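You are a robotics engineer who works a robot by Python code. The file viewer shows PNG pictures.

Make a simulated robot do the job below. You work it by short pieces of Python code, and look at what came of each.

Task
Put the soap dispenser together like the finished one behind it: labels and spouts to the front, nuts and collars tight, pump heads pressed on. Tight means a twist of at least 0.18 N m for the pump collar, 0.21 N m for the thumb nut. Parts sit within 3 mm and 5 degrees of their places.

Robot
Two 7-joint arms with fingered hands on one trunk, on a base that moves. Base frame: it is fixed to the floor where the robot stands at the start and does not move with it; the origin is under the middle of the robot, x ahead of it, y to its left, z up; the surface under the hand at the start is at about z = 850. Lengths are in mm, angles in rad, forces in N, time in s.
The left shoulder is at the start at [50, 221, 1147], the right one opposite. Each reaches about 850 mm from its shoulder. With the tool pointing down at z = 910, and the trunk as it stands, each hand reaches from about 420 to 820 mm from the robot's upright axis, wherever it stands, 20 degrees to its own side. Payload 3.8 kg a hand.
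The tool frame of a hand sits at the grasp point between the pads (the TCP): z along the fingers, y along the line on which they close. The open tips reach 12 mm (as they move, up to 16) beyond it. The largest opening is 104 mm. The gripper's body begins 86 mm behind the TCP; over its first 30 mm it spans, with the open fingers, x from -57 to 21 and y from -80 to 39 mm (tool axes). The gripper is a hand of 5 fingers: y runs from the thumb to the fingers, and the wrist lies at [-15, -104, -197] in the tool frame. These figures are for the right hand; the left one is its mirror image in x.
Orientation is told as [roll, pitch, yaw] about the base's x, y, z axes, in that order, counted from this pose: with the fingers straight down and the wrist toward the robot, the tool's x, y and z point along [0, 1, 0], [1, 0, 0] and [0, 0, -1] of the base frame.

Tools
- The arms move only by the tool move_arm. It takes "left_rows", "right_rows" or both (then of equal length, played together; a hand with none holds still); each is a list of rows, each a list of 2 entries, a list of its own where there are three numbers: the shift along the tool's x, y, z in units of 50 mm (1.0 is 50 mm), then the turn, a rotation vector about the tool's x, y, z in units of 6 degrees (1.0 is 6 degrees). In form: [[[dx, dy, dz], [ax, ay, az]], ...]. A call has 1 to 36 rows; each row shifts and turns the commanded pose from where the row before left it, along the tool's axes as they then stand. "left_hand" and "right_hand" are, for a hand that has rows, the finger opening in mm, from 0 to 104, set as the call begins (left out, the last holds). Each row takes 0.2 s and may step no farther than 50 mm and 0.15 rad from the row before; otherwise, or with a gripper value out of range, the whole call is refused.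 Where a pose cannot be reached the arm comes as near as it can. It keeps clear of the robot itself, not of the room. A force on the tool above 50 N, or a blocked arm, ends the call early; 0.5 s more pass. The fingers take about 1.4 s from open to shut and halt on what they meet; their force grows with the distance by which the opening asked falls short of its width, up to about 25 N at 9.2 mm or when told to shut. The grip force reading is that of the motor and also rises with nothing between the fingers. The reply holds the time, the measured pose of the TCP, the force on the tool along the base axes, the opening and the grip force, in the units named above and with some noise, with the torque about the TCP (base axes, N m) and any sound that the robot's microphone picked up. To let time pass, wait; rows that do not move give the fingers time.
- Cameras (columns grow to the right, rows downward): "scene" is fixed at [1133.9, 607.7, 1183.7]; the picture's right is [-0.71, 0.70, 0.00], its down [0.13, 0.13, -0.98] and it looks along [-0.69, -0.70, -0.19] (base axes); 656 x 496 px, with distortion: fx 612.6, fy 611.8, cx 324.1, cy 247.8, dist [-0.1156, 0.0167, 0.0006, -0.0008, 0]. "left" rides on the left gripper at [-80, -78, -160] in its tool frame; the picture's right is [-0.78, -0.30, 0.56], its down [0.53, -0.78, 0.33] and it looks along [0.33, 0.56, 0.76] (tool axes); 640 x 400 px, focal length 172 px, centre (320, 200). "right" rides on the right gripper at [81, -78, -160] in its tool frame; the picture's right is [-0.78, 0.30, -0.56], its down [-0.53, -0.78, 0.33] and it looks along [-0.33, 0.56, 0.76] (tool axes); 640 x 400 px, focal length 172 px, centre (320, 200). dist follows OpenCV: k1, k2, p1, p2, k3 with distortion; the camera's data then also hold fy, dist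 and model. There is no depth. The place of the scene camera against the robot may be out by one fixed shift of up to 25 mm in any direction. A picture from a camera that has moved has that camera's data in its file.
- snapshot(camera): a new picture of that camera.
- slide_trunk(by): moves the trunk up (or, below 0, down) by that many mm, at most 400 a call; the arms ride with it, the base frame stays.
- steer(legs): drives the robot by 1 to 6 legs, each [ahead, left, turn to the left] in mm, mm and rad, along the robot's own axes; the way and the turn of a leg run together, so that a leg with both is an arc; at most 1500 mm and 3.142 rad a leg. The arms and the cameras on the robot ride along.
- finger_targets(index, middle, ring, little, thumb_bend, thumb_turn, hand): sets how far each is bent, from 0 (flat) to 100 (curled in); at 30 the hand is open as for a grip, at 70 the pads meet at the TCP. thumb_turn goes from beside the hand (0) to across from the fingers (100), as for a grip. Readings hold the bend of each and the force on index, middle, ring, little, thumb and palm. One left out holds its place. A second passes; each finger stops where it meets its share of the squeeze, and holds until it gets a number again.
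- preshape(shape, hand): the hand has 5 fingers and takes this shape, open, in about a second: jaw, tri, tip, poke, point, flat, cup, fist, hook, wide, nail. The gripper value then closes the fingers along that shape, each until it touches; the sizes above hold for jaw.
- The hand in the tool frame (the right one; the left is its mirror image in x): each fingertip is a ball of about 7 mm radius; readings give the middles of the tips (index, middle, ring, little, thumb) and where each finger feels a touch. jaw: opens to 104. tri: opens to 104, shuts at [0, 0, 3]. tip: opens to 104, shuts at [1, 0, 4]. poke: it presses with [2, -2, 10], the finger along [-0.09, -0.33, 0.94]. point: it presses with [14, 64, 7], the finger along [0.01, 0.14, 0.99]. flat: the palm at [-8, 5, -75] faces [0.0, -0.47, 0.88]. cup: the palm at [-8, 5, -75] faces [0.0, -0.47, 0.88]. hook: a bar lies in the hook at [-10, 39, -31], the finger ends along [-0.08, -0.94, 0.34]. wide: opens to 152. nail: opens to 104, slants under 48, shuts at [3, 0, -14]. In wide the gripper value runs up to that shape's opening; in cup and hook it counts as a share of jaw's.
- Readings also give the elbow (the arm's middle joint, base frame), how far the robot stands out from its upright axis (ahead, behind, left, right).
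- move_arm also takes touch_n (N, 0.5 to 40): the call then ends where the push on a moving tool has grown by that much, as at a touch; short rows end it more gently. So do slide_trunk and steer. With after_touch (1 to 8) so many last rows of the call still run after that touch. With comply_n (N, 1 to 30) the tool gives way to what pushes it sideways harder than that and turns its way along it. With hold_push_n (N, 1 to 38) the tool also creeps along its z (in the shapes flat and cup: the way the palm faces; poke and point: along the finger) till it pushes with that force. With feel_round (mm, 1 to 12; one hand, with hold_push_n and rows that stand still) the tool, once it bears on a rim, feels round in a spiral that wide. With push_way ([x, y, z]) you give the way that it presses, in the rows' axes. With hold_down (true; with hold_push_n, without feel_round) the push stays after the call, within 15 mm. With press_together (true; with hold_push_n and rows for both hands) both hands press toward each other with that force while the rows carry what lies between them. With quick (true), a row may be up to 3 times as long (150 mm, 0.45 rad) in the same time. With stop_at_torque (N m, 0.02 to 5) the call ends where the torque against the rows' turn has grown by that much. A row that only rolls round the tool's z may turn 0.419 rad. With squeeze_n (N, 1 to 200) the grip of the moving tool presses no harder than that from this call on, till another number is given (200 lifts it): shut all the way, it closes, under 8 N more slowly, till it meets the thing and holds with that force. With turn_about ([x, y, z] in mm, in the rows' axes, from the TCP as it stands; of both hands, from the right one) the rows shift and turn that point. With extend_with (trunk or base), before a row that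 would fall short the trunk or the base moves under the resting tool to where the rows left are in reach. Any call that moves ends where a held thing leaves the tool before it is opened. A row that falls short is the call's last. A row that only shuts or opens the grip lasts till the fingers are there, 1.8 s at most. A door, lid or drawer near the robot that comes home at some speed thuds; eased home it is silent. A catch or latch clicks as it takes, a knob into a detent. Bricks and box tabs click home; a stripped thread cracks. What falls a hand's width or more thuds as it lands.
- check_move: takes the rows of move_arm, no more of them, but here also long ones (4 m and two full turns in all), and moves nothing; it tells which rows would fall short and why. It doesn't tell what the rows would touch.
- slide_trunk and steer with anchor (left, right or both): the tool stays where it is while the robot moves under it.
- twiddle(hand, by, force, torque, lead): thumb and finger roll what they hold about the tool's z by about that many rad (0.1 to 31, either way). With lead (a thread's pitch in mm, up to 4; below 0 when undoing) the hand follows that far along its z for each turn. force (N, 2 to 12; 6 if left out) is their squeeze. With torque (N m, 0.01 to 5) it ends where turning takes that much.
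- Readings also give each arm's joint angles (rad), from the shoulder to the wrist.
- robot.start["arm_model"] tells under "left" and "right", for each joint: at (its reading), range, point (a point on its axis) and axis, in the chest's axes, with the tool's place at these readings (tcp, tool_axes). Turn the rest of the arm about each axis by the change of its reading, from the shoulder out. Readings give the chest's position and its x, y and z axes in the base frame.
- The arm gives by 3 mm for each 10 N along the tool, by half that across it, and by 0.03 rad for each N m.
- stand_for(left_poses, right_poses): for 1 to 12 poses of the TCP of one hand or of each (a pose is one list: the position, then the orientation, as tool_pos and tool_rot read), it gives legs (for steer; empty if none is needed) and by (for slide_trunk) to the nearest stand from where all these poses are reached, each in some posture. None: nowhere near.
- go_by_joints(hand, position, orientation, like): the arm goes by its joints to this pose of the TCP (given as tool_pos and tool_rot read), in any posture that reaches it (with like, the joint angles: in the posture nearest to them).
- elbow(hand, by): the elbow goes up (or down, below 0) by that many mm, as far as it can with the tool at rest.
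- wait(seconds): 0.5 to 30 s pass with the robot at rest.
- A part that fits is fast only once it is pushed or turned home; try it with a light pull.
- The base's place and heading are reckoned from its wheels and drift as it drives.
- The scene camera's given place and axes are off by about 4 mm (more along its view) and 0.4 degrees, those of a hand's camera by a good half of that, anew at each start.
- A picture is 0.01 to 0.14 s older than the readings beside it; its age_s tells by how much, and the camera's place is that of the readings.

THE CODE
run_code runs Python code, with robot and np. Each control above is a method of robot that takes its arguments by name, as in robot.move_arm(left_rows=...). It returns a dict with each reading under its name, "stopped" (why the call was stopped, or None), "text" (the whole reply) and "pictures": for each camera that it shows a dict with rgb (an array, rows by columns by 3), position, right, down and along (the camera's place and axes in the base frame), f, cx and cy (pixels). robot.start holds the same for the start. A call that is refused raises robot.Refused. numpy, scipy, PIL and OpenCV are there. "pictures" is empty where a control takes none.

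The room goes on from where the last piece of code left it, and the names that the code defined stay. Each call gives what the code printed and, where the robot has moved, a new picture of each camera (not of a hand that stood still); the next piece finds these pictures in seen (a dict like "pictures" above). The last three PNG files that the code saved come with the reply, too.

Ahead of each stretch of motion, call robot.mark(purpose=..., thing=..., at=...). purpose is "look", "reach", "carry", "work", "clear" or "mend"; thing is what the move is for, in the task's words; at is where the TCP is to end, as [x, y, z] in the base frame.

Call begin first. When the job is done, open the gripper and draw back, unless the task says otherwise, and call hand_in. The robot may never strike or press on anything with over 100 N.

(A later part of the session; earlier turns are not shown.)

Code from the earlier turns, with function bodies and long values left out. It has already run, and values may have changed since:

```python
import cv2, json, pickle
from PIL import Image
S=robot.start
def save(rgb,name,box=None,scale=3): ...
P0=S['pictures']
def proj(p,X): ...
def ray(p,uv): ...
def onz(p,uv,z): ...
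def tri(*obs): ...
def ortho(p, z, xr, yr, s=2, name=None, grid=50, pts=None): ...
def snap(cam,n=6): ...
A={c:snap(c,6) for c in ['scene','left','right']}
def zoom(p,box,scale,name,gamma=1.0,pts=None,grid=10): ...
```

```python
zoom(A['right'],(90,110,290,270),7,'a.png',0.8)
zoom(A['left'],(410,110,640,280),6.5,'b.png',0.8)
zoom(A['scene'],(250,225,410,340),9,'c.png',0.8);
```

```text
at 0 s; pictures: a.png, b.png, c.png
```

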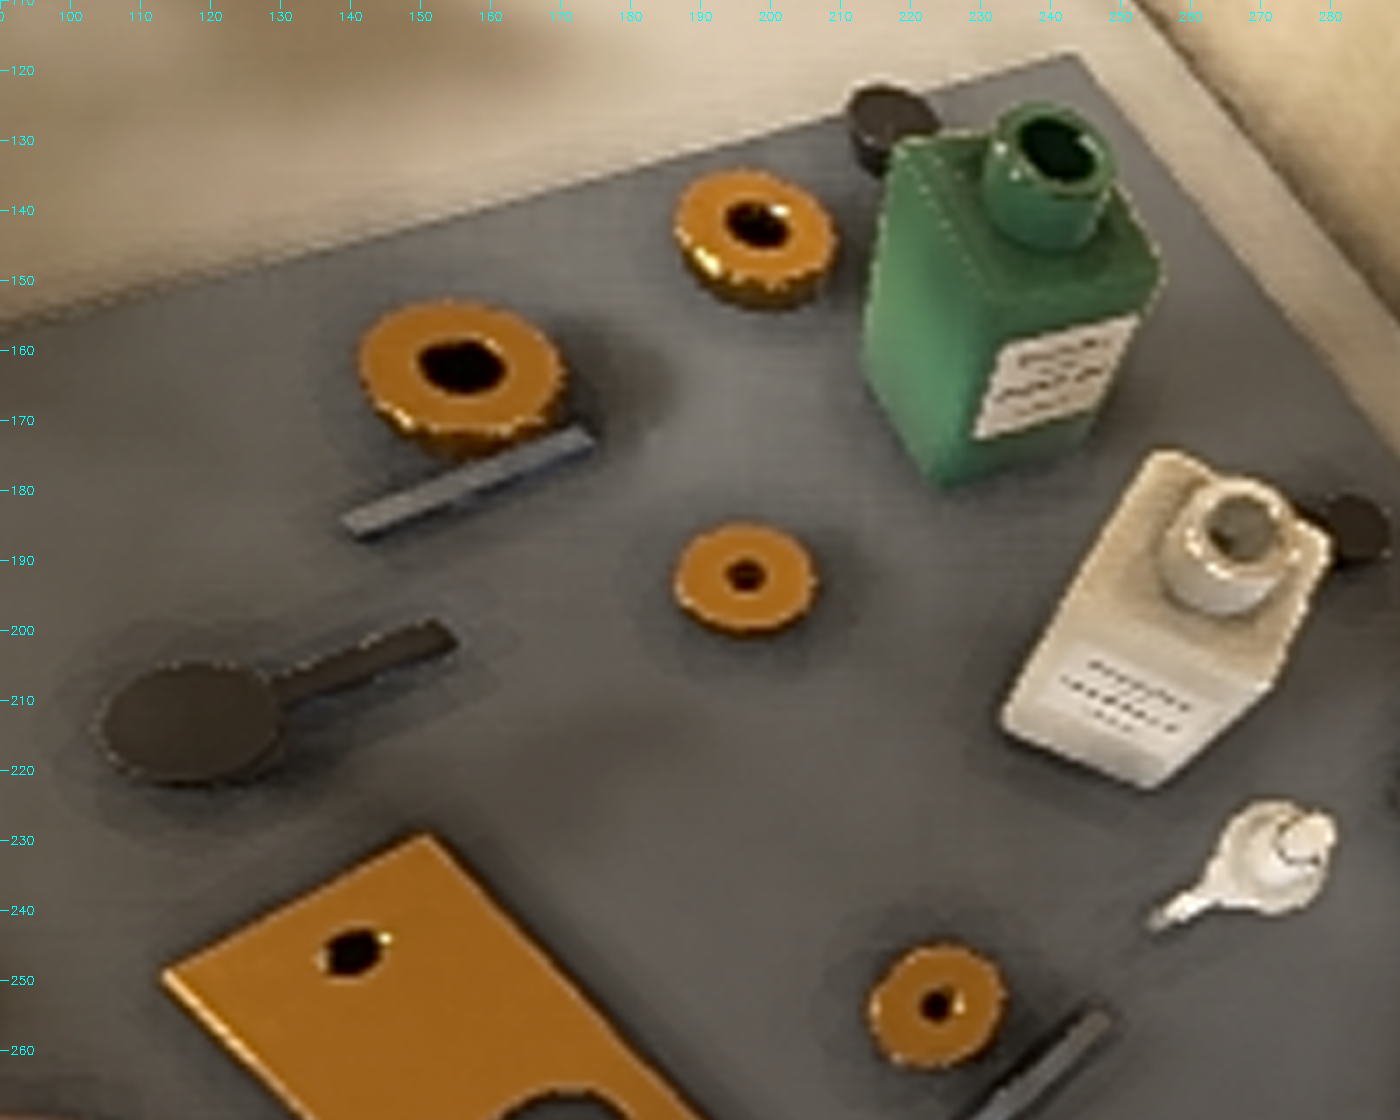

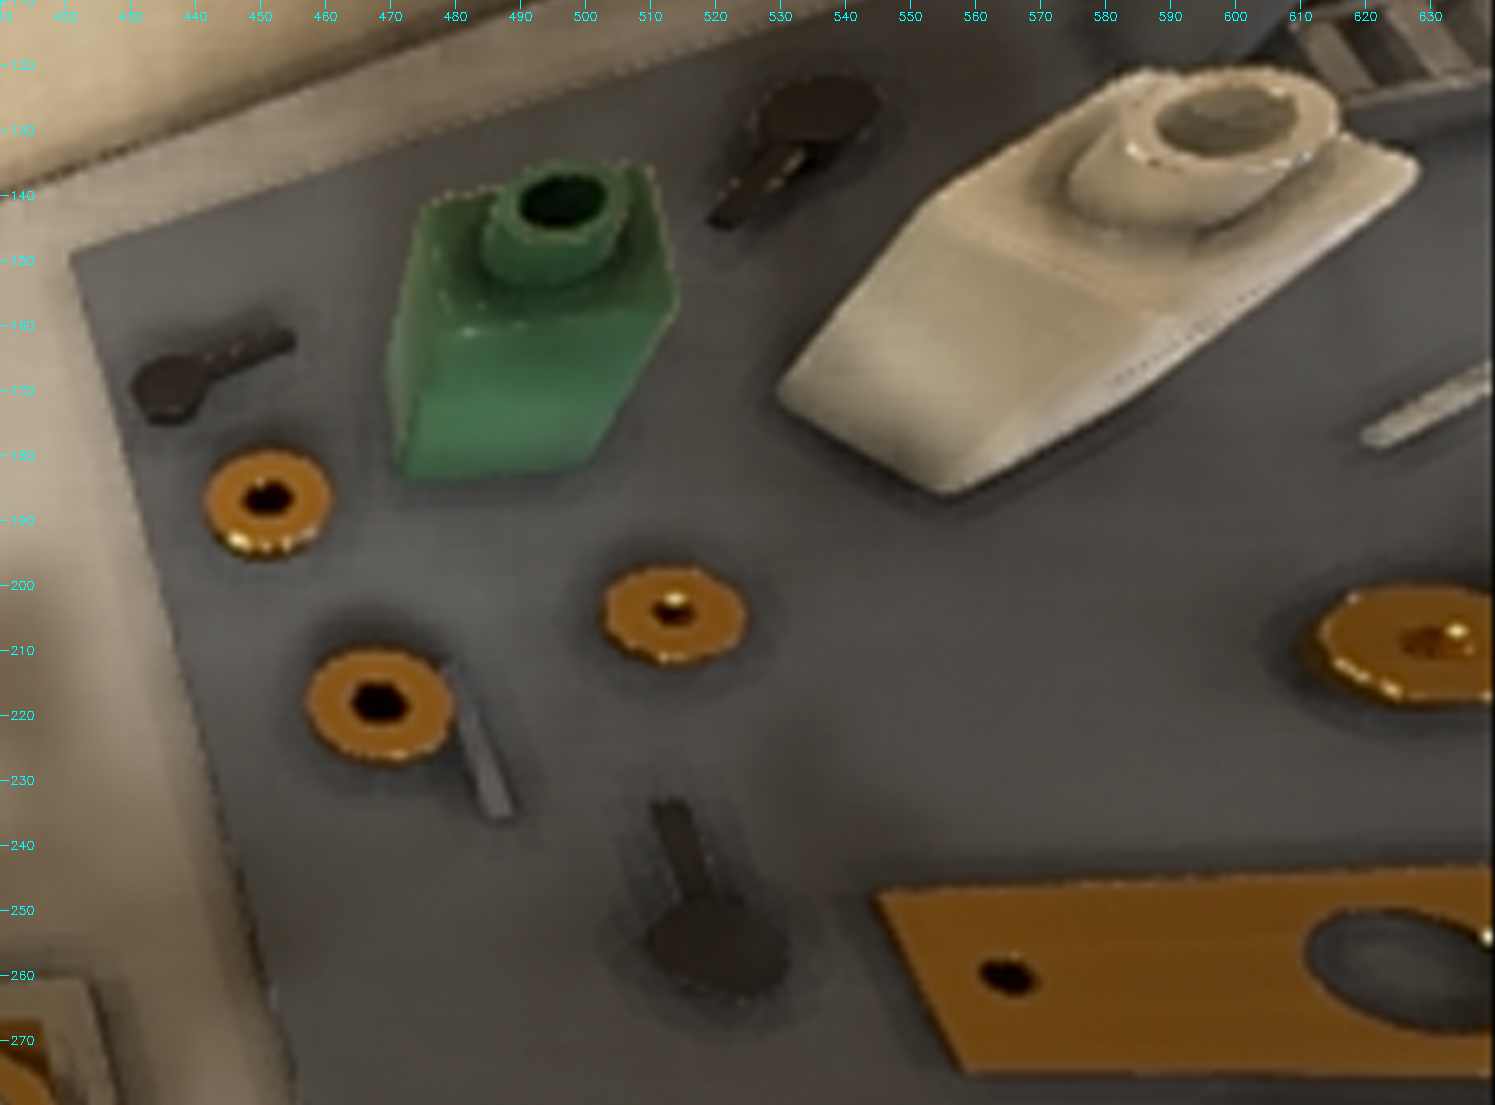

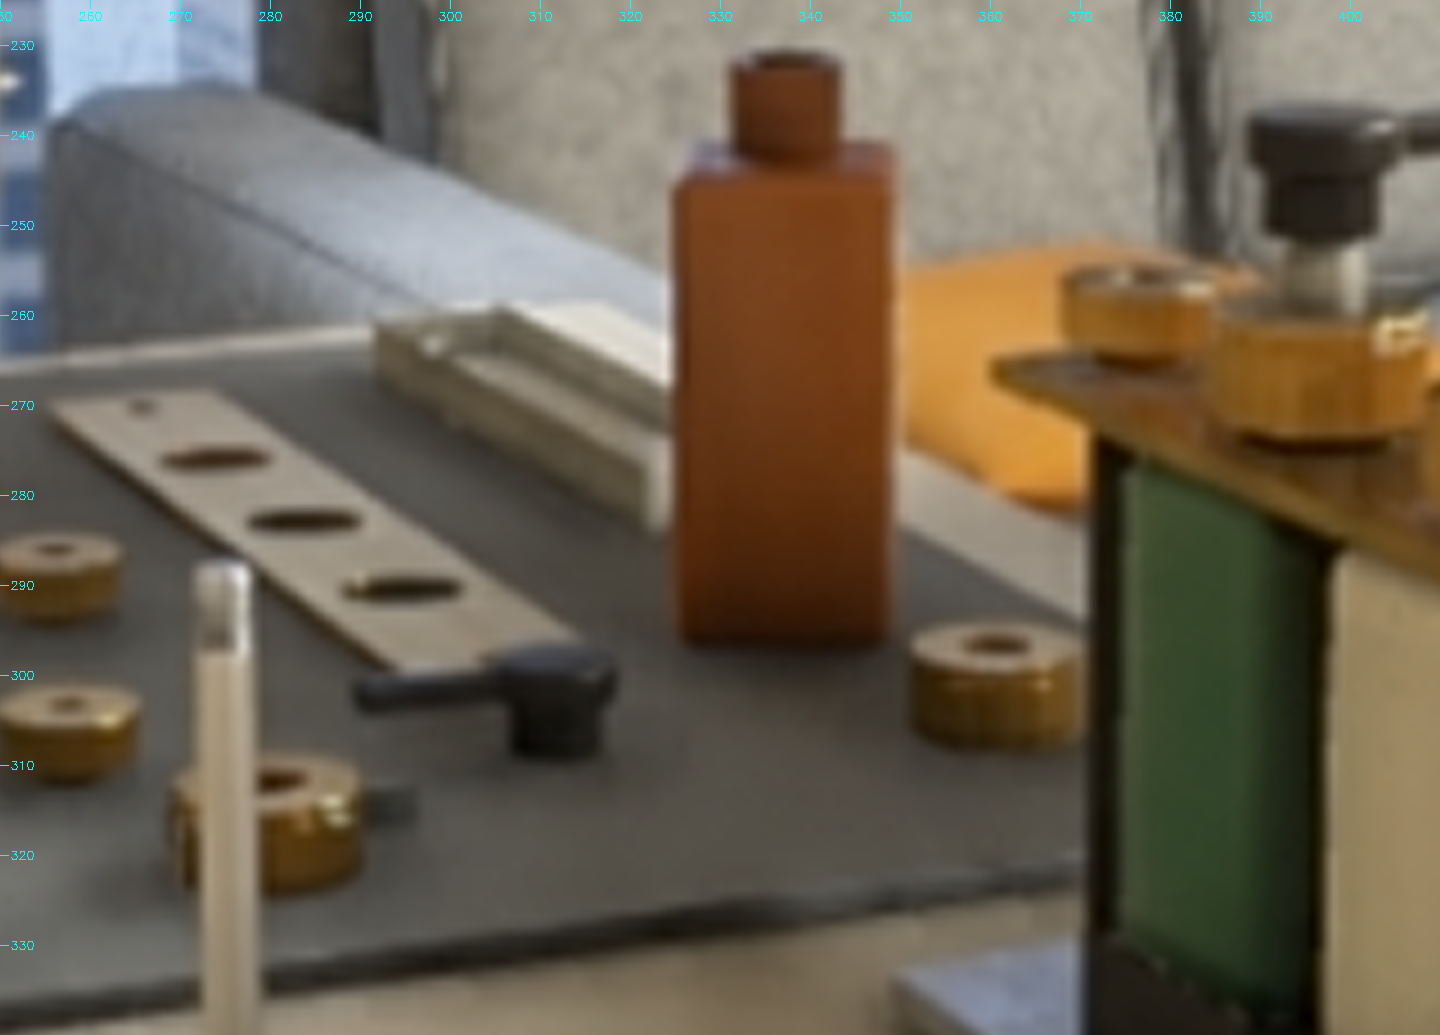

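```python
zoom(A['scene'],(235,330,500,496),6,'a.png',0.55)
zoom(A['left'],(280,180,460,345),8,'b.png',0.8)
zoom(A['scene'],(340,225,550,420),7,'c.png',0.6);
```

```text
at 0 s; pictures: a.png, b.png, c.png
```

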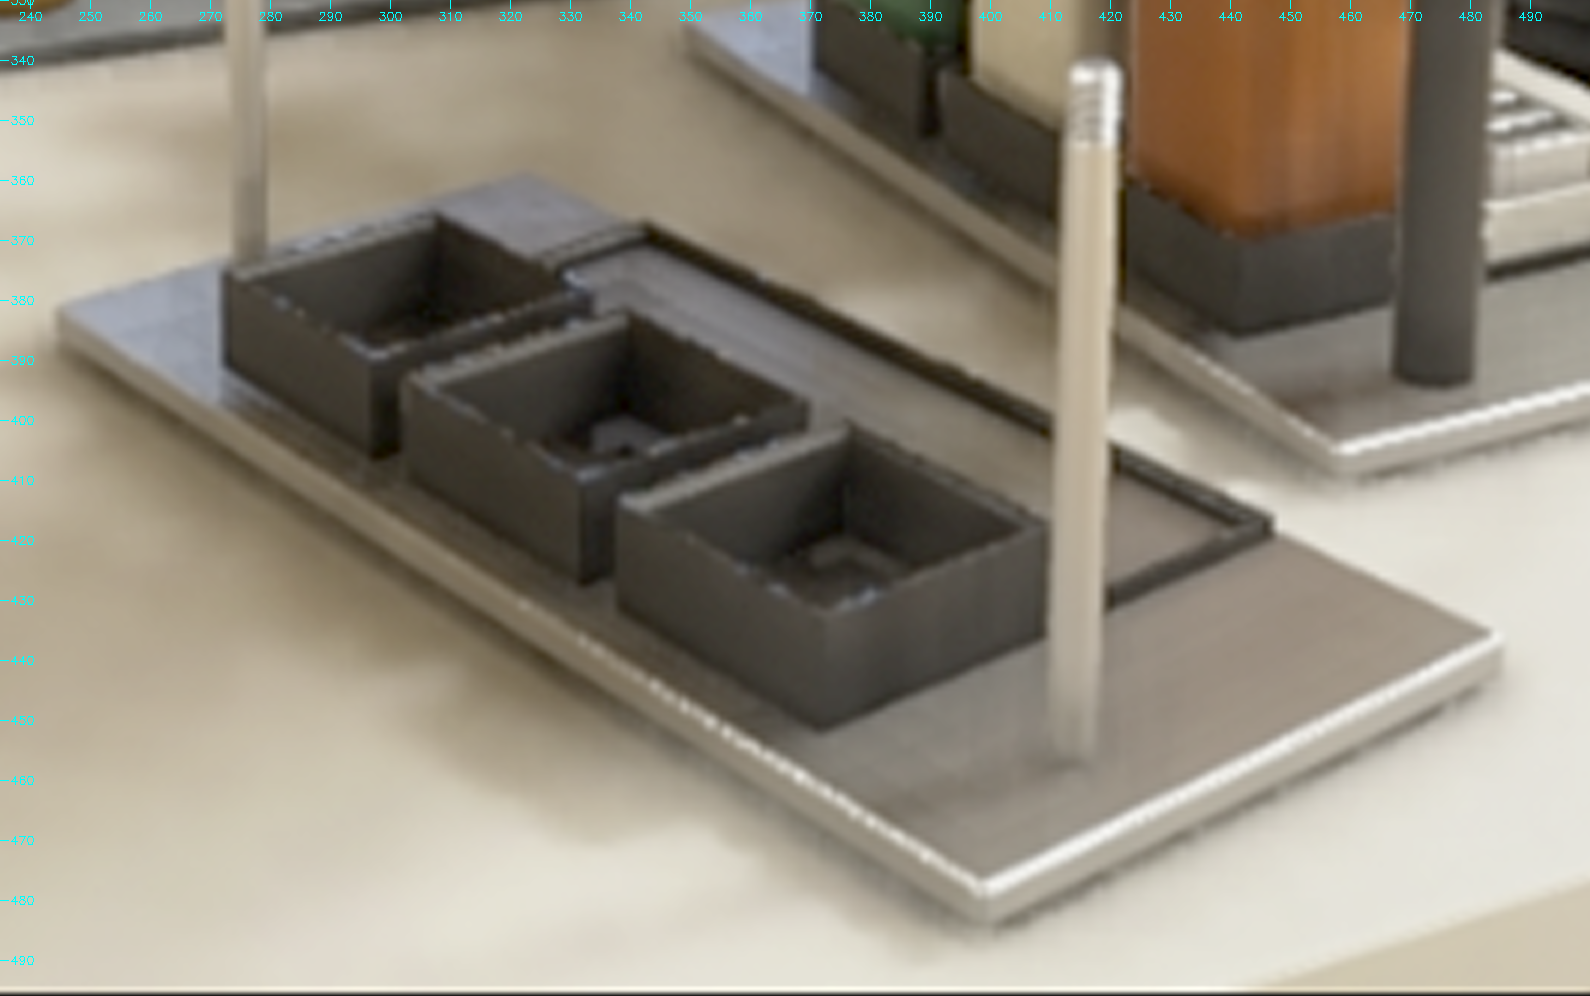

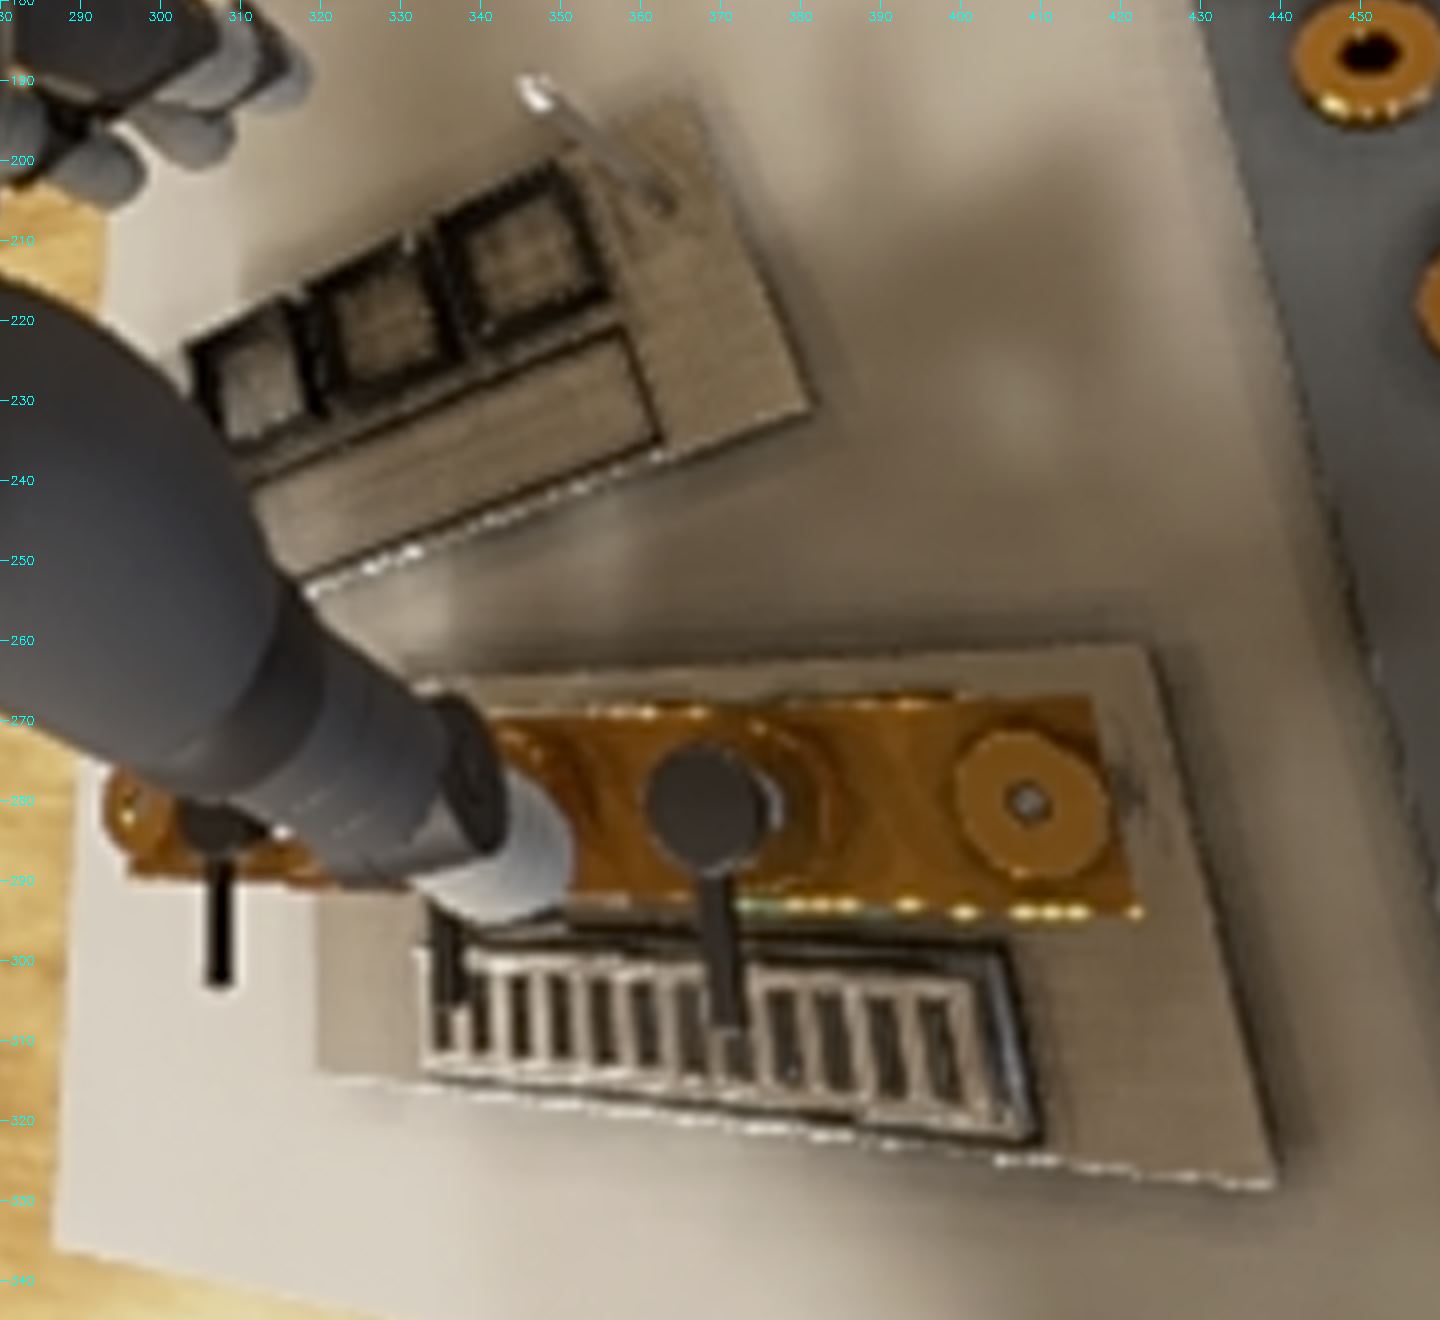

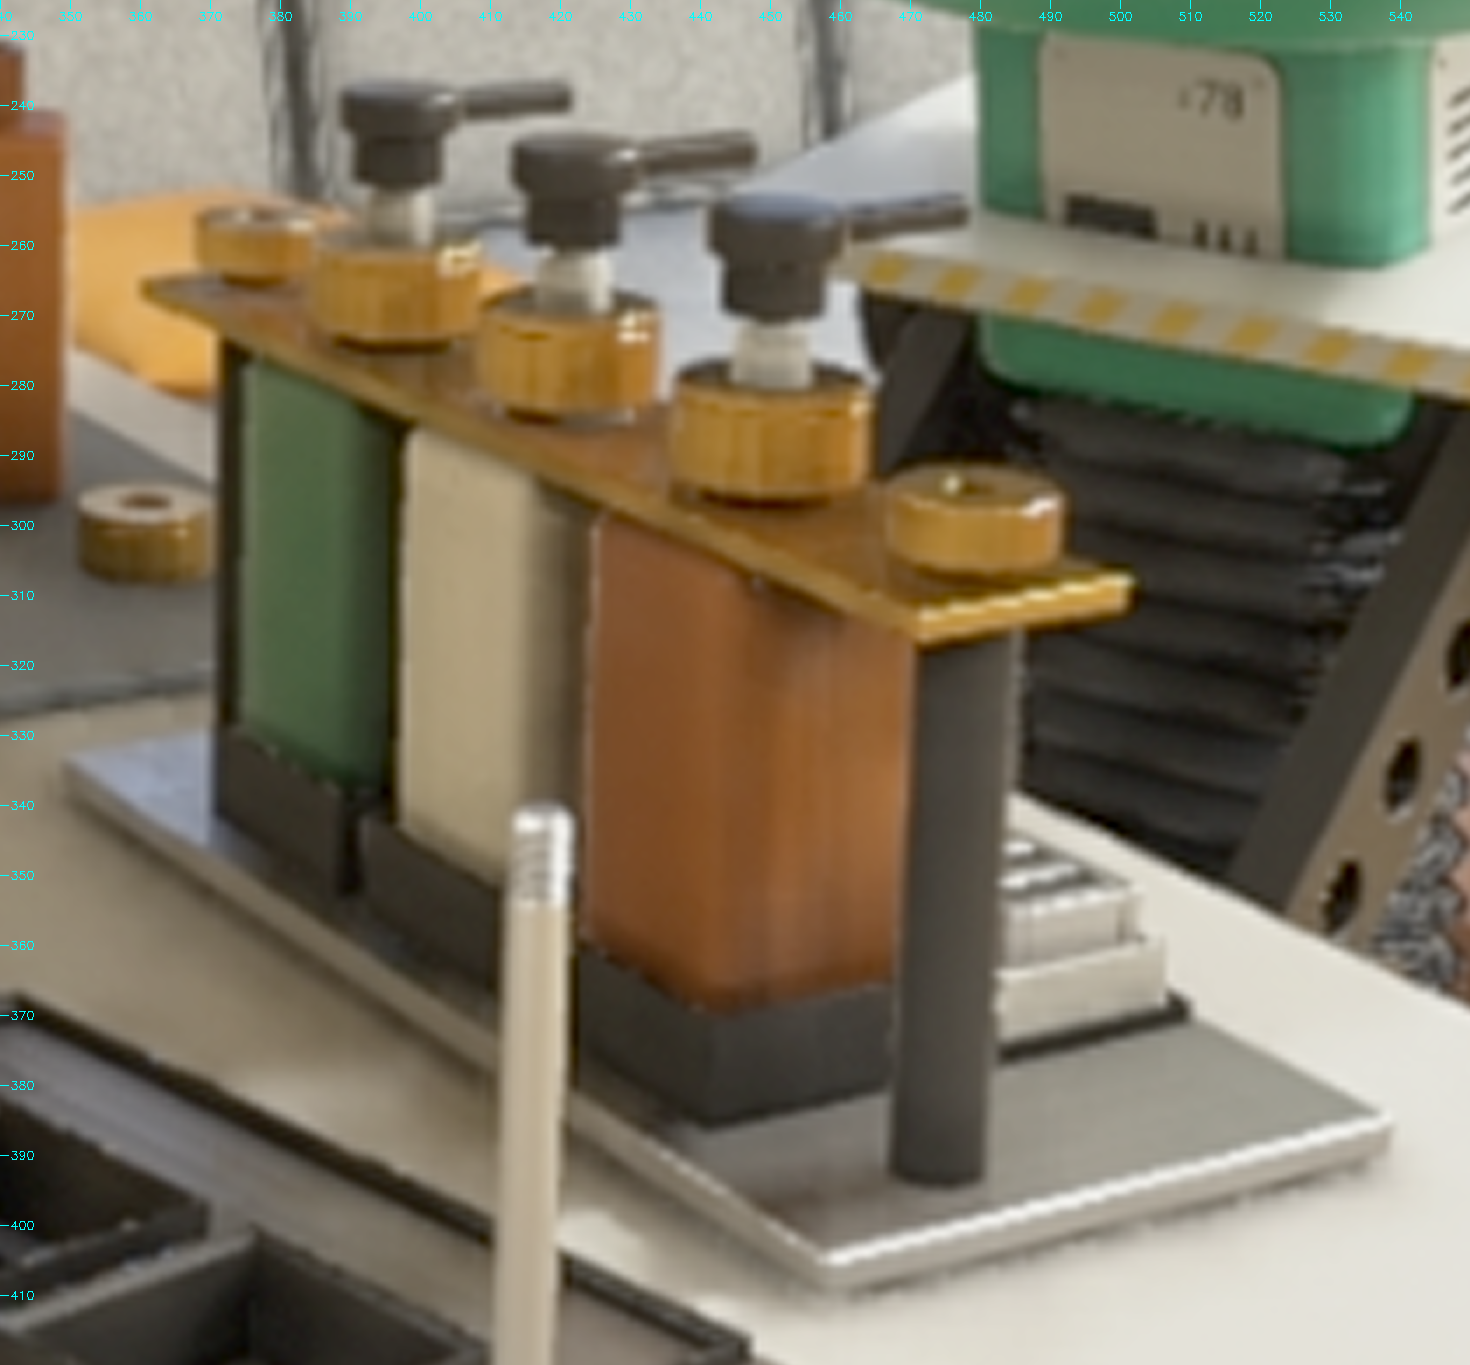

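```python
from scipy.spatial.transform import Rotation as Ro
R0=np.array([[0,1,0],[1,0,0],[0,0,-1.]]).T
def rot2R(rpy): return Ro.from_euler('xyz',rpy).as_matrix()@R0
def R2rot(R): return Ro.from_matrix(R@R0.T).as_euler('xyz')
def tips(r,h):
    return np.asarray(r[h+'_tool_pos'])+np.asarray(r[h+'_fingertips'])@rot2R(r[h+'_tool_rot']).T
zoom(A['scene'],(170,130,270,205),10,'a.png',0.7,pts=proj(A['scene'],tips(S,'right')))
zoom(A['scene'],(310,80,410,150),10,'b.png',0.7,pts=proj(A['scene'],tips(S,'left')))
zoom(A['right'],(100,220,300,400),6,'c.png',0.8,pts=proj(A['right'],tips(S,'right')))
print(proj(A['scene'],tips(S,'right')),proj(A['scene'],tips(S,'left')),proj(A['right'],tips(S,'right')),proj(A['left'],tips(S,'left')))
```

```text
[[192.41486494 194.63496607]
 [187.07584526 194.15846327]
 [182.36491986 191.59002172]
 [178.53239402 181.26649969]
 [240.79769917 189.40705346]] [[321.0163595  135.26974353]
 [329.56021894 136.13760904]
 [337.61508671 133.70083747]
 [347.84244485 118.37598479]
 [382.25399683 134.83505756]] [[325.01903191 190.54096249]
 [334.54745475 196.32756643]
 [345.68936011 202.48254484]
 [363.70296274 205.00602616]
 [295.57660281 287.22911057]] [[313.55198769 191.96832011]
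 [303.8728795  198.55084994]
 [293.201833   203.15907548]
 [275.6047141  206.42920287]
 [343.29150912 289.44153241]]
at 0 s; pictures: a.png, b.png, c.png
```

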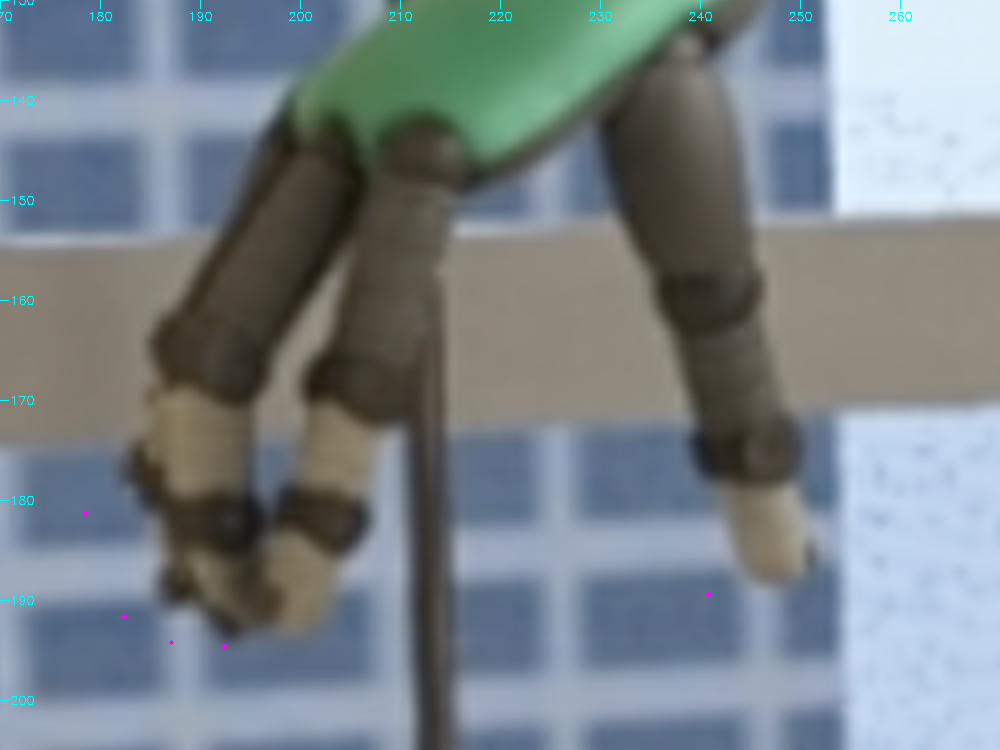

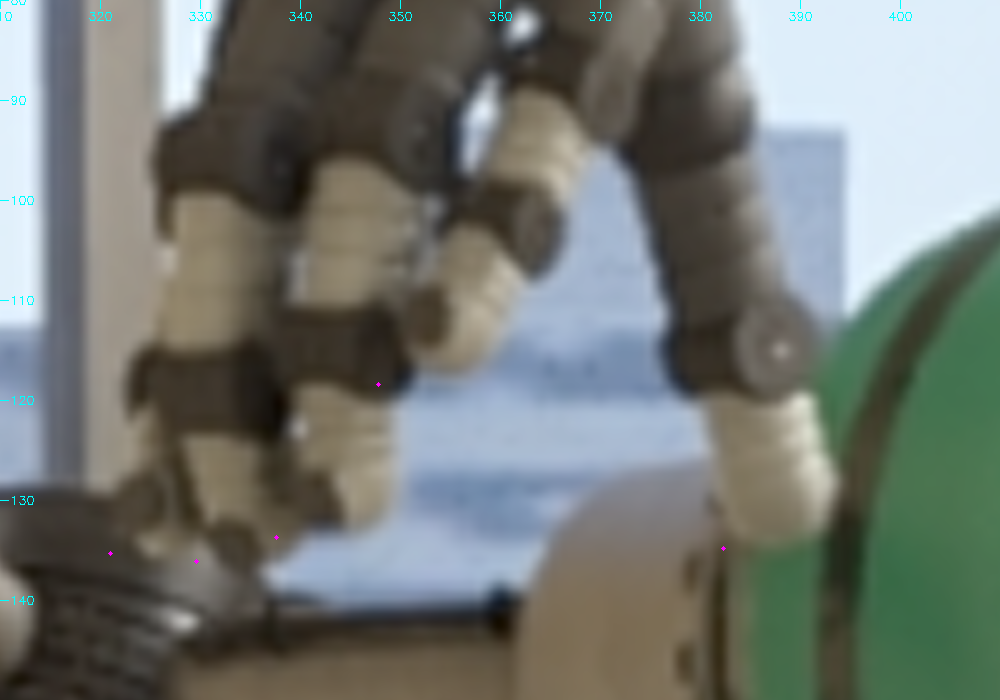

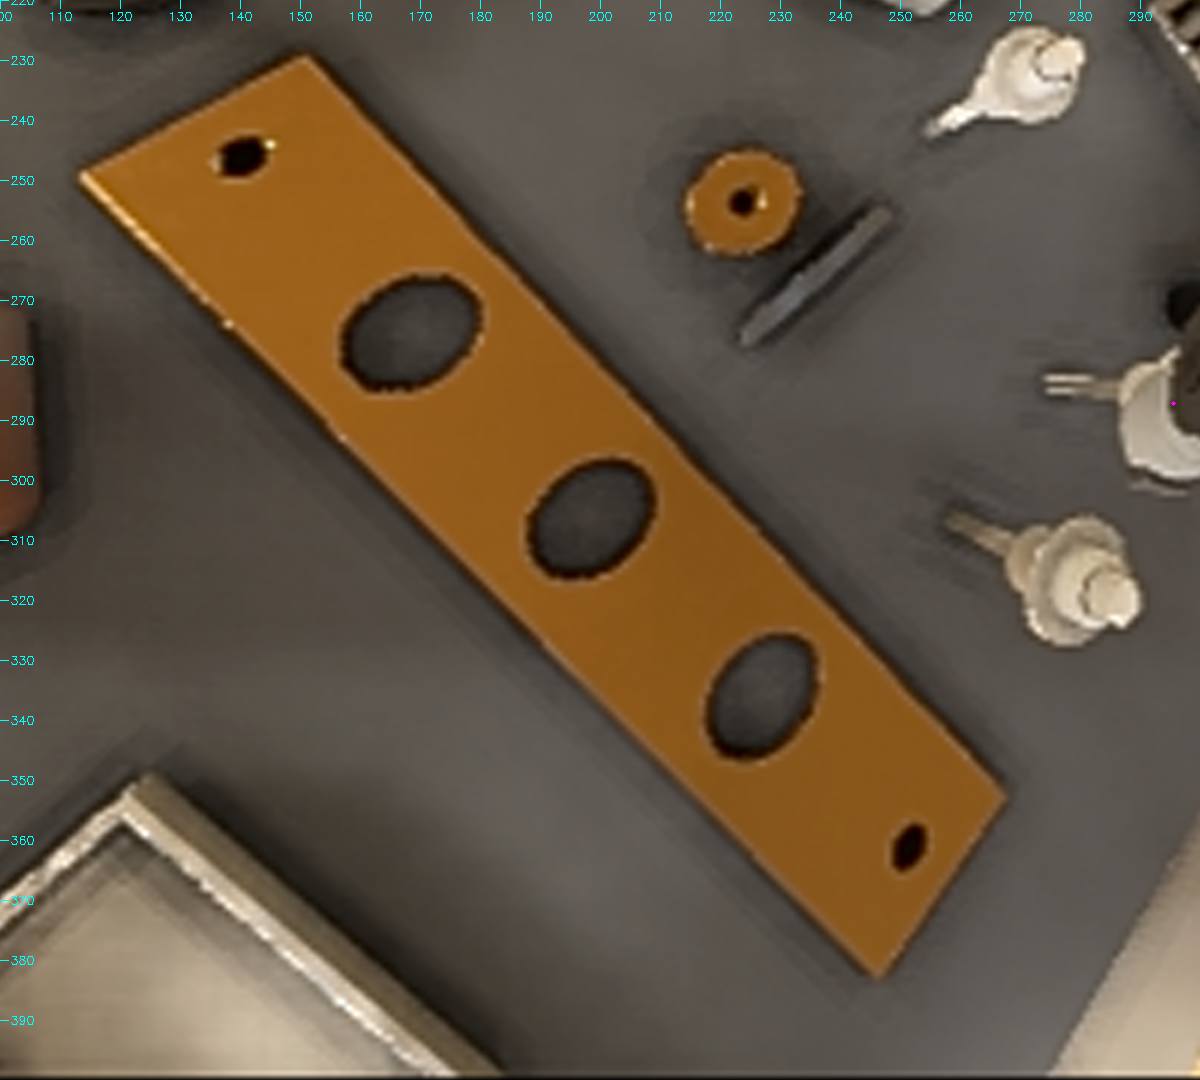

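```python
from scipy.optimize import least_squares
PICS={}; OBS=[]; KNOWN={}; EXTRA=[]
CAL={'scene':np.zeros(6),'left':np.zeros(6),'right':np.zeros(6)}
STAND={0:np.zeros(3)}; STANDC={0:np.zeros(2)}; CUR={'stand':0}
PT={}
def addpic(i,p,cam):
    p=dict(p); p['cam']=cam; p['stand']=CUR['stand']; PICS[i]=p; return p
def corr(p,cal=None,stand=None):
    cam=p['cam']; c=(cal or CAL)[cam]
    R=np.array([p['right'],p['down'],p['along']],float).T
    U,_,Vt=np.linalg.svd(R); R=U@Vt
    pos=np.asarray(p['position'],float)+R@c[:3]
    R=R@Ro.from_rotvec(c[3:]).as_matrix()
    if cam!='scene':
        s=(stand or STAND)[p['stand']]; c0=np.r_[STANDC[p['stand']],0]
        Z=Ro.from_rotvec([0,0,s[2]]).as_matrix()
        pos=Z@(pos-c0)+c0+np.r_[s[:2],0]; R=Z@R
    q=dict(p); q['position']=pos; q['right'],q['down'],q['along']=R.T
    if cam!='scene': q['cx']=p['cx']-0.5; q['cy']=p['cy']-0.5
    return q
def C(i): return corr(PICS[i])
for c in A: addpic(c[0]+'0',A[c],c)
def ob(i,name,X,Y,o=(0,0),s=1,sig=0.4): OBS.append((i,name,o[0]+X/s,o[1]+Y/s,sig))
def obs(i,o,s,d,sig=0.4):
    for k,v in d.items(): ob(i,k,v[0],v[1],o,s,sig if len(v)<3 else v[2])
obs('r0',(90,110),7,dict(colA=(756,224),colB=(461,366),nutA=(746,576),nutB=(937,1005),green=(1055,150),cream=(1245,528),matFL=(1073,53),pl_h1=(353,952),pl_c1=(428,833),pl_c2=(162,973),headC=(192,722),headA=(893,117,0.8),headB=(1350,528,0.8),pump1=(1312,832,0.8)))
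obs('r0',(100,220),6,dict(pl_n1=(412,333),pl_n2=(591,518),pl_n3=(762,696),pl_h2=(909,847),pl_c3=(1007,796),pl_c4=(877,979),pump3=(1112,598,0.7),pump3b=(952,518,1.0),tray1=(127,793,0.8)))
obs('r0',(200,110),6,dict(slv2=(872,1108),rack1=(779,582),grate1=(547,669,0.8)))
obs('l0',(410,110),6.5,dict(colA=(268,497),colB=(381,702),nutA=(674,612),nutB=(1438,640,0.8),green=(563,201),cream=(1227,120),matFL=(70,256),pl_h1=(1008,976),pl_c1=(876,893),pl_c2=(964,1073),headC=(718,944),headA=(171,385),headB=(818,110),pl_n1=(1412,970,0.8)))
obs('l0',(280,180),8,dict(post1=(533,89,0.7),bFR=(811,407),mBR=(1146,645),mFR=(1277,1185),mFL=(320,1070,0.8),mnutR=(1029,801),mheadR=(704,806),mplBR=(1092,696),mplFR=(1137,913),frFR=(664,445),mnutL=(137,803,0.8)))
obs('l0',(270,100),4,dict(colC=(1020-2,852-2)))
obs('s0',(140,210),8,dict(colA=(776,872),colB=(1122,813),nutA=(941,746),nutB=(930,608),green=(577,303),cream=(597,220),headA=(530,925),headB=(202,714),pump3=(844,93),pump3b=(854,555,0.8),slv2=(433,161),rack1=(127,272),post1=(1078,626),pl_h2=(1006,482),pl_c3=(920,482),pl_c4=(1066,467),pl_n3=(1071,527),pl_n2=(1150,582)))
obs('s0',(250,225),9,dict(pl_n1=(403,589),headC=(555,660),colC=(997,644),tray1=(650,462,1.0),mnutR=(1142,278),mheadR=(1325,118),mplBR=(992,362,0.6),mBR=(890,978,0.7),orange=(786,59)))
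obs('s0',(235,330),6,dict(bFR=(522,172,0.7),bBR=(55,311),bBL=(986,888),bFL=(1503,637),post2=(1095,68),frFR=(645,221,0.6),frFL=(1273,519)))
obs('s0',(340,225),7,dict(mFL=(1393,1121),mBL=(826,1261),mnutL=(975,487)))
tl=tips(S,'left');tr=tips(S,'right')
KNOWN['tR0']=(tr[4],1.0);KNOWN['iR0']=(tr[0],1.0);KNOWN['tL0']=(tl[4],1.0);KNOWN['lL0']=(tl[3],1.0);KNOWN['rL0']=(tl[2],1.0)
obs('s0',(170,130),10,dict(tR0=(773,548),iR0=(295,598)),0.6)
obs('s0',(310,80),10,dict(tL0=(777,490),lL0=(452,328),rL0=(340,485)),0.8)
def same_z(names,sig=0.3):
    EXTRA.append(lambda P:[(P[n][2]-P[names[0]][2])/sig for n in names[1:]])
same_z(['colA','colB','colC']);same_z(['nutA','nutB']);same_z(['green','cream','orange']);same_z(['headA','headB','headC'])
same_z(['pl_h1','pl_h2','pl_n1','pl_n2','pl_n3','pl_c1','pl_c2','pl_c3','pl_c4'])
same_z(['bFR','bBR','bBL','bFL','mBR','mFR','mFL','mBL']);same_z(['post1','post2']);same_z(['frFR','frFL']);same_z(['mnutR','mnutL']);same_z(['pump1','pump3'])
EXTRA.append(lambda P:np.r_[(P['bFR']+P['bBL']-P['bBR']-P['bFL'])[:2]/0.5,(np.linalg.norm(P['bFR']-P['bBL'])-np.linalg.norm(P['bBR']-P['bFL']))/0.5])
EXTRA.append(lambda P:np.r_[(P['mFR']+P['mBL']-P['mBR']-P['mFL'])[:2]/0.5,(np.linalg.norm(P['mFR']-P['mBL'])-np.linalg.norm(P['mBR']-P['mFL']))/0.5])
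EXTRA.append(lambda P:[(np.linalg.norm(P['post1']-P['post2'])-np.linalg.norm(P['pl_h1']-P['pl_h2']))/0.5,(np.linalg.norm(P['mnutR']-P['mnutL'])-np.linalg.norm(P['pl_h1']-P['pl_h2']))/0.5,
   (np.linalg.norm(P['bBR']-P['bBL'])-np.linalg.norm(P['mFR']-P['mFL']))/0.5,(np.linalg.norm(P['bBL']-P['bFL'])-np.linalg.norm(P['mFR']-P['mBR']))/0.5,(P['bBL'][2]-858)/3])
def BA(verbose=True,thr=2.0):
    names=sorted({o[1] for o in OBS}); cams=['scene','left','right']; st=[k for k in STAND if k!=0]
    for n in names:
        if n not in PT:
            oo=[(C(o[0]),o[2:4]) for o in OBS if o[1]==n]
            PT[n]=KNOWN[n][0].copy() if n in KNOWN else (tri(*oo)[0] if len(oo)>1 else onz(*oo[0],900))
    x0=np.r_[np.concatenate([CAL[c] for c in cams]),np.concatenate([STAND[k] for k in st]) if st else [],np.concatenate([PT[n] for n in names])]
    idx={n:i for i,n in enumerate(names)}; byp={}
    for o in OBS: byp.setdefault(o[0],[]).append(o)
    byp={k:(np.array([idx[o[1]] for o in v]),np.array([o[2:4] for o in v]),np.array([o[4] for o in v]),v) for k,v in byp.items()}
    n0=18+3*len(st); X0=x0[n0:].copy()
    def unpack(x):
        cal={c:x[6*i:6*i+6] for i,c in enumerate(cams)}; sd={0:np.zeros(3)}
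        sd.update({k:x[18+3*i:21+3*i] for i,k in enumerate(st)})
        return cal,sd,x[n0:].reshape(-1,3)
    def f(x):
        cal,sd,X=unpack(x); r=[]
        for k,(ii,uv,sg,_) in byp.items():
            r.append(((proj(corr(PICS[k],cal,sd),X[ii])-uv)/sg[:,None]).ravel())
        r.append(cal['scene']/np.r_[[15]*3,[0.005]*3])
        for c in cams[1:]: r.append(cal[c]/np.r_[[1.5,1.5,2.5],[0.004]*3])
        for k in st: r.append(sd[k]/[10,10,0.02])
        for n,(q,s) in KNOWN.items():
            if n in idx: r.append((X[idx[n]]-q)/s)
        P={n:X[i] for n,i in idx.items()}
        for e in EXTRA: r.append(np.asarray(e(P),float))
        r.append((x[n0:]-X0)/500)
        return np.concatenate(r)
    res=least_squares(f,x0,x_scale='jac',loss='soft_l1',f_scale=2.0,max_nfev=40)
    cal,sd,X=unpack(res.x); CAL.update(cal); STAND.update(sd)
    for n,i in idx.items(): PT[n]=X[i].copy()
    if verbose:
        for c in cams: print(c,CAL[c][:3].round(1),np.degrees(CAL[c][3:]).round(2))
        for k in st: print('stand',k,STAND[k][:2].round(1),np.degrees(STAND[k][2]).round(2))
        for k,(ii,uv,sg,v) in byp.items():
            e=proj(C(k),X[ii])-uv
            print(k,'rms',np.sqrt((e**2).mean()).round(2),[(o[1],tuple(q.round(1))) for o,q,s in zip(v,e,sg) if np.abs(q).max()>thr*s])
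    return res
np.set_printoptions(suppress=True,precision=2,linewidth=150,legacy='1.25')
res=BA()
for n in sorted(PT): print(n,PT[n].round(1))
```

```text
scene [ -4.3   2.1 -11. ] [-0.11 -0.21 -0.46]
left [-5.7  1.1 -3.1] [-0.01 -0.08  0.14]
right [-1.2 -2.4 -1.1] [ 0.26 -0.25  0.31]
r0 rms 0.3 []
l0 rms 2.27 [('post1', (0.1, 1.8)), ('bFR', (-12.9, -4.1)), ('mFR', (-2.4, -0.8)), ('mFL', (-6.9, -4.5))]
s0 rms 7.52 [('colA', (-0.3, -0.8)), ('headB', (0.1, -0.9)), ('pump3', (0.9, 0.1)), ('post1', (-10.4, 47.0)), ('colC', (0.0, 0.9)), ('mBR', (0.5, -9.1)), ('orange', (0.0, -31.0)), ('bFR', (0.2, -1.8)), ('bBR', (-0.6, -5.0)), ('bBL', (-0.3, 1.8)), ('bFL', (1.9, 3.7)), ('post2', (5.8, -31.9)), ('frFR', (0.3, -14.9)), ('mFL', (0.0, -2.3)), ('mBL', (-0.2, -5.3)), ('tR0', (-0.6, 1.5)), ('iR0', (-0.5, 1.2)), ('tL0', (-0.0, 3.3)), ('lL0', (-0.5, 2.4)), ('rL0', (-0.0, 2.1))]
bBL [759.1 312.9 881.1]
bBR [717.8  30.3 880.2]
bFL [639.6 329.6 881.1]
bFR [598.4  47.7 880.5]
colA [ 585.  -166.   882.8]
colB [ 508.7 -148.2  882.7]
colC [ 344.8 -114.2  883. ]
cream [ 523.6 -314.3  988.9]
frFL [640.6 280.8 889.9]
frFR [582.   70.6 889.7]
grate1 [ 532.2 -399.6  898.9]
green [ 581.6 -235.5  988.8]
headA [ 641.4 -169.2  882.5]
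headB [ 609.8 -350.4  882.4]
headC [ 417.6 -167.7  882.8]
iR0 [ 514.7 -376.2 1069. ]
lL0 [ 567.9   72.3 1202.6]
mBL [579.7 253.8 880.2]
mBR [469.3 -24.3 880.4]
mFL [466.8 298.2 880.2]
mFR [356.5  20.6 880.6]
matFL [ 726.6 -182.8  863.6]
mheadR [ 462.8   61.3 1030.2]
mnutL [524.6 239.5 992.9]
mnutR [443.1   6.7 992.8]
mplBR [457.5 -14.5 976.8]
mplFR [415.7   8.1 922.2]
nutA [ 497.9 -222.6  879.2]
nutB [ 425.5 -318.9  879.3]
orange [ -69.3 -586.   988.6]
pl_c1 [ 417.2 -208.   869.4]
pl_c2 [ 376.2 -191.6  869.4]
pl_c3 [ 315.1 -466.7  869.5]
pl_c4 [ 274.9 -449.9  869.5]
pl_h1 [ 391.2 -214.   869.5]
pl_h2 [ 300.9 -443.4  869.7]
pl_n1 [ 369.5 -268.4  869.6]
pl_n2 [ 345.6 -329.4  869.6]
pl_n3 [ 321.6 -390.3  869.6]
post1 [696.7  46.6 934.2]
post2 [460.6 111.6 933.5]
pump1 [ 469.3 -357.8  991.1]
pump3 [ 372.  -419.7  991.1]
pump3b [ 371.9 -420.6  865.3]
rL0 [ 571.4   57.2 1183. ]
rack1 [ 573.6 -442.8  965.3]
slv2 [ 433.3 -526.6  966.4]
tL0 [ 451.3   29.4 1181.2]
tR0 [ 398.1 -381.8 1070.4]
tray1 [ 284.2 -279.6  882.9]
at 0 s; pictures: none, as the robot has not moved
```

```python
for c in CAL: CAL[c]=np.zeros(6)
CAL['scene'][:3]=[-9,9,0]
PT.clear()
zi=dict(orange=985,post2=975,bBR=858,bBL=858,bFL=858,mFR=858,mBL=858,frFL=861,mplFR=965,grate1=880,pump1=985)
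for n,z in zi.items():
    o=[o for o in OBS if o[1]==n][0]; PT[n]=onz(C(o[0]),o[2:4],z)
for n in sorted({o[1] for o in OBS}):
    oo=[(C(o[0]),o[2:4]) for o in OBS if o[1]==n]
    if len(oo)>1: print(n,tri(*oo))
res=BA(); res=BA()
for n in sorted(PT): print(n,PT[n].round(1))
```

```text
bFR (array([576.4,  20. , 860.9]), [0.5, 0.5])
colA (array([ 584.5, -170.2,  878.4]), [0.5, 2.3, 2.3])
colB (array([ 508.2, -152.3,  878.3]), [0.7, 2.3, 2.0])
colC (array([ 345.4, -118.2,  879.5]), [1.2, 1.2])
cream (array([ 522.8, -317.3,  985.9]), [1.4, 1.7, 2.6])
frFR (array([587.3,  70.4, 866.2]), [0.4, 0.4])
green (array([ 580.8, -238.6,  985.5]), [0.3, 1.8, 2.1])
headA (array([ 640.8, -173.2,  879.5]), [0.6, 1.5, 2.0])
headB (array([ 608.6, -353.8,  879. ]), [0.8, 2.1, 2.2])
headC (array([ 417.1, -172.2,  879.3]), [1.6, 2.9, 1.6])
mBR (array([471.4, -28.7, 860.9]), [1.4, 1.4])
mFL (array([451.1, 283.6, 861.8]), [0.8, 0.8])
matFL (array([ 727.8, -187.4,  858. ]), [0.1, 0.1])
mheadR (array([ 463.3,   57.6, 1023.4]), [1.2, 1.2])
mnutL (array([528.7, 236.2, 986.5]), [0.4, 0.4])
mnutR (array([443.3,   2.6, 986.5]), [1.1, 1.1])
mplBR (array([457.8, -18.5, 970.9]), [1.1, 1.1])
nutA (array([ 497.2, -226.8,  875.1]), [0.9, 2.0, 1.8])
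nutB (array([ 424.7, -323.2,  875.8]), [1.2, 2.3, 1.9])
pl_c1 (array([ 416.8, -212.8,  862.1]), [1.1, 1.1])
pl_c2 (array([ 375.4, -196.2,  863.1]), [1.1, 1.1])
pl_c3 (array([ 310.8, -473.3,  864.8]), [2.0, 2.0])
pl_c4 (array([ 270.5, -456.3,  865.3]), [1.4, 1.4])
pl_h1 (array([ 390.8, -218.6,  863.4]), [1.5, 1.5])
pl_h2 (array([ 296.5, -450.9,  866. ]), [1.1, 1.1])
pl_n1 (array([ 368.3, -272.7,  865.5]), [1.5, 2.3, 1.7])
pl_n2 (array([ 342.8, -334.3,  866. ]), [0.8, 0.8])
pl_n3 (array([ 318.3, -395.8,  866. ]), [0.9, 0.9])
post1 (array([667.5,  28.5, 981.5]), [0.9, 0.9])
pump3 (array([ 369.1, -424.3,  987.1]), [0.4, 0.4])
pump3b (array([ 368.8, -426. ,  861.6]), [0.9, 0.9])
rack1 (array([ 570.5, -446.2,  963.7]), [2.2, 2.2])
slv2 (array([ 430.2, -530.7,  964.7]), [2.0, 2.0])
tray1 (array([ 280.5, -284.2,  877.6]), [0.7, 0.7])
scene [ -7.9   5.8 -11.5] [-0.25 -0.17  0.3 ]
left [-0.4  0.9 -1.4] [-0.02 -0.02 -0.09]
right [ 0.3 -0.3  3.1] [-0.06 -0.04  0.06]
r0 rms 0.17 []
l0 rms 0.21 []
s0 rms 0.17 []
scene [ -7.9   5.8 -11.5] [-0.25 -0.17  0.3 ]
left [-0.4  0.9 -1.4] [-0.02 -0.02 -0.09]
right [ 0.3 -0.3  3.1] [-0.06 -0.04  0.06]
r0 rms 0.17 []
l0 rms 0.21 []
s0 rms 0.17 []
bBL [739.6 290.9 857.6]
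bBR [705.1   4.6 857.4]
bFL [612.3 306.2 857.5]
bFR [577.8  20.  857.5]
colA [ 586.2 -171.7  876. ]
colB [ 509.5 -153.7  875.9]
colC [ 344.3 -119.9  875.9]
cream [ 524.2 -319.5  984.6]
frFL [612.2 256.2 863.4]
frFR [588.3  70.5 863.4]
grate1 [ 539.1 -410.5  880.3]
green [ 582.1 -240.5  984.5]
headA [ 643.  -175.   876.9]
headB [ 611.3 -356.6  876.9]
headC [ 417.8 -173.3  876.9]
iR0 [ 515.3 -376.4 1067.6]
lL0 [ 568.1   72.  1199.6]
mBL [569.3 242.1 857.6]
mBR [471.5 -29.1 857.5]
mFL [448.8 285.7 857.5]
mFR [350.9  14.4 857.5]
matFL [ 729.8 -188.3  854.9]
mheadR [ 462.5   57.9 1022.4]
mnutL [528.1 238.2 985. ]
mnutR [442.7   2.4 985. ]
mplBR [457.4 -18.9 969.1]
mplFR [417.2  -3.1 965.1]
nutA [ 498.6 -228.5  873. ]
nutB [ 425.7 -325.2  873.1]
orange [ 321.7 -202.4  984.5]
pl_c1 [ 417.2 -213.8  862.7]
pl_c2 [ 375.9 -197.3  862.8]
pl_c3 [ 313.7 -475.   862.8]
pl_c4 [ 273.  -458.   862.8]
pl_h1 [ 391.2 -219.5  862.8]
pl_h2 [ 298.8 -452.8  862.9]
pl_n1 [ 369.3 -274.5  862.8]
pl_n2 [ 345.1 -335.9  862.9]
pl_n3 [ 320.5 -397.5  862.9]
post1 [669.1  28.2 980.8]
post2 [700.4 277.2 980.8]
pump1 [ 470.3 -363.8  985.8]
pump3 [ 371.6 -425.7  985.8]
pump3b [ 371.4 -427.9  859. ]
rL0 [ 571.7   56.8 1180.2]
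rack1 [ 573.8 -448.6  962.2]
slv2 [ 433.1 -533.   962.9]
tL0 [ 451.5   29.2 1178.8]
tR0 [ 398.6 -382.  1068.8]
tray1 [ 282.7 -285.3  875. ]
at 0 s; pictures: none, as the robot has not moved
```

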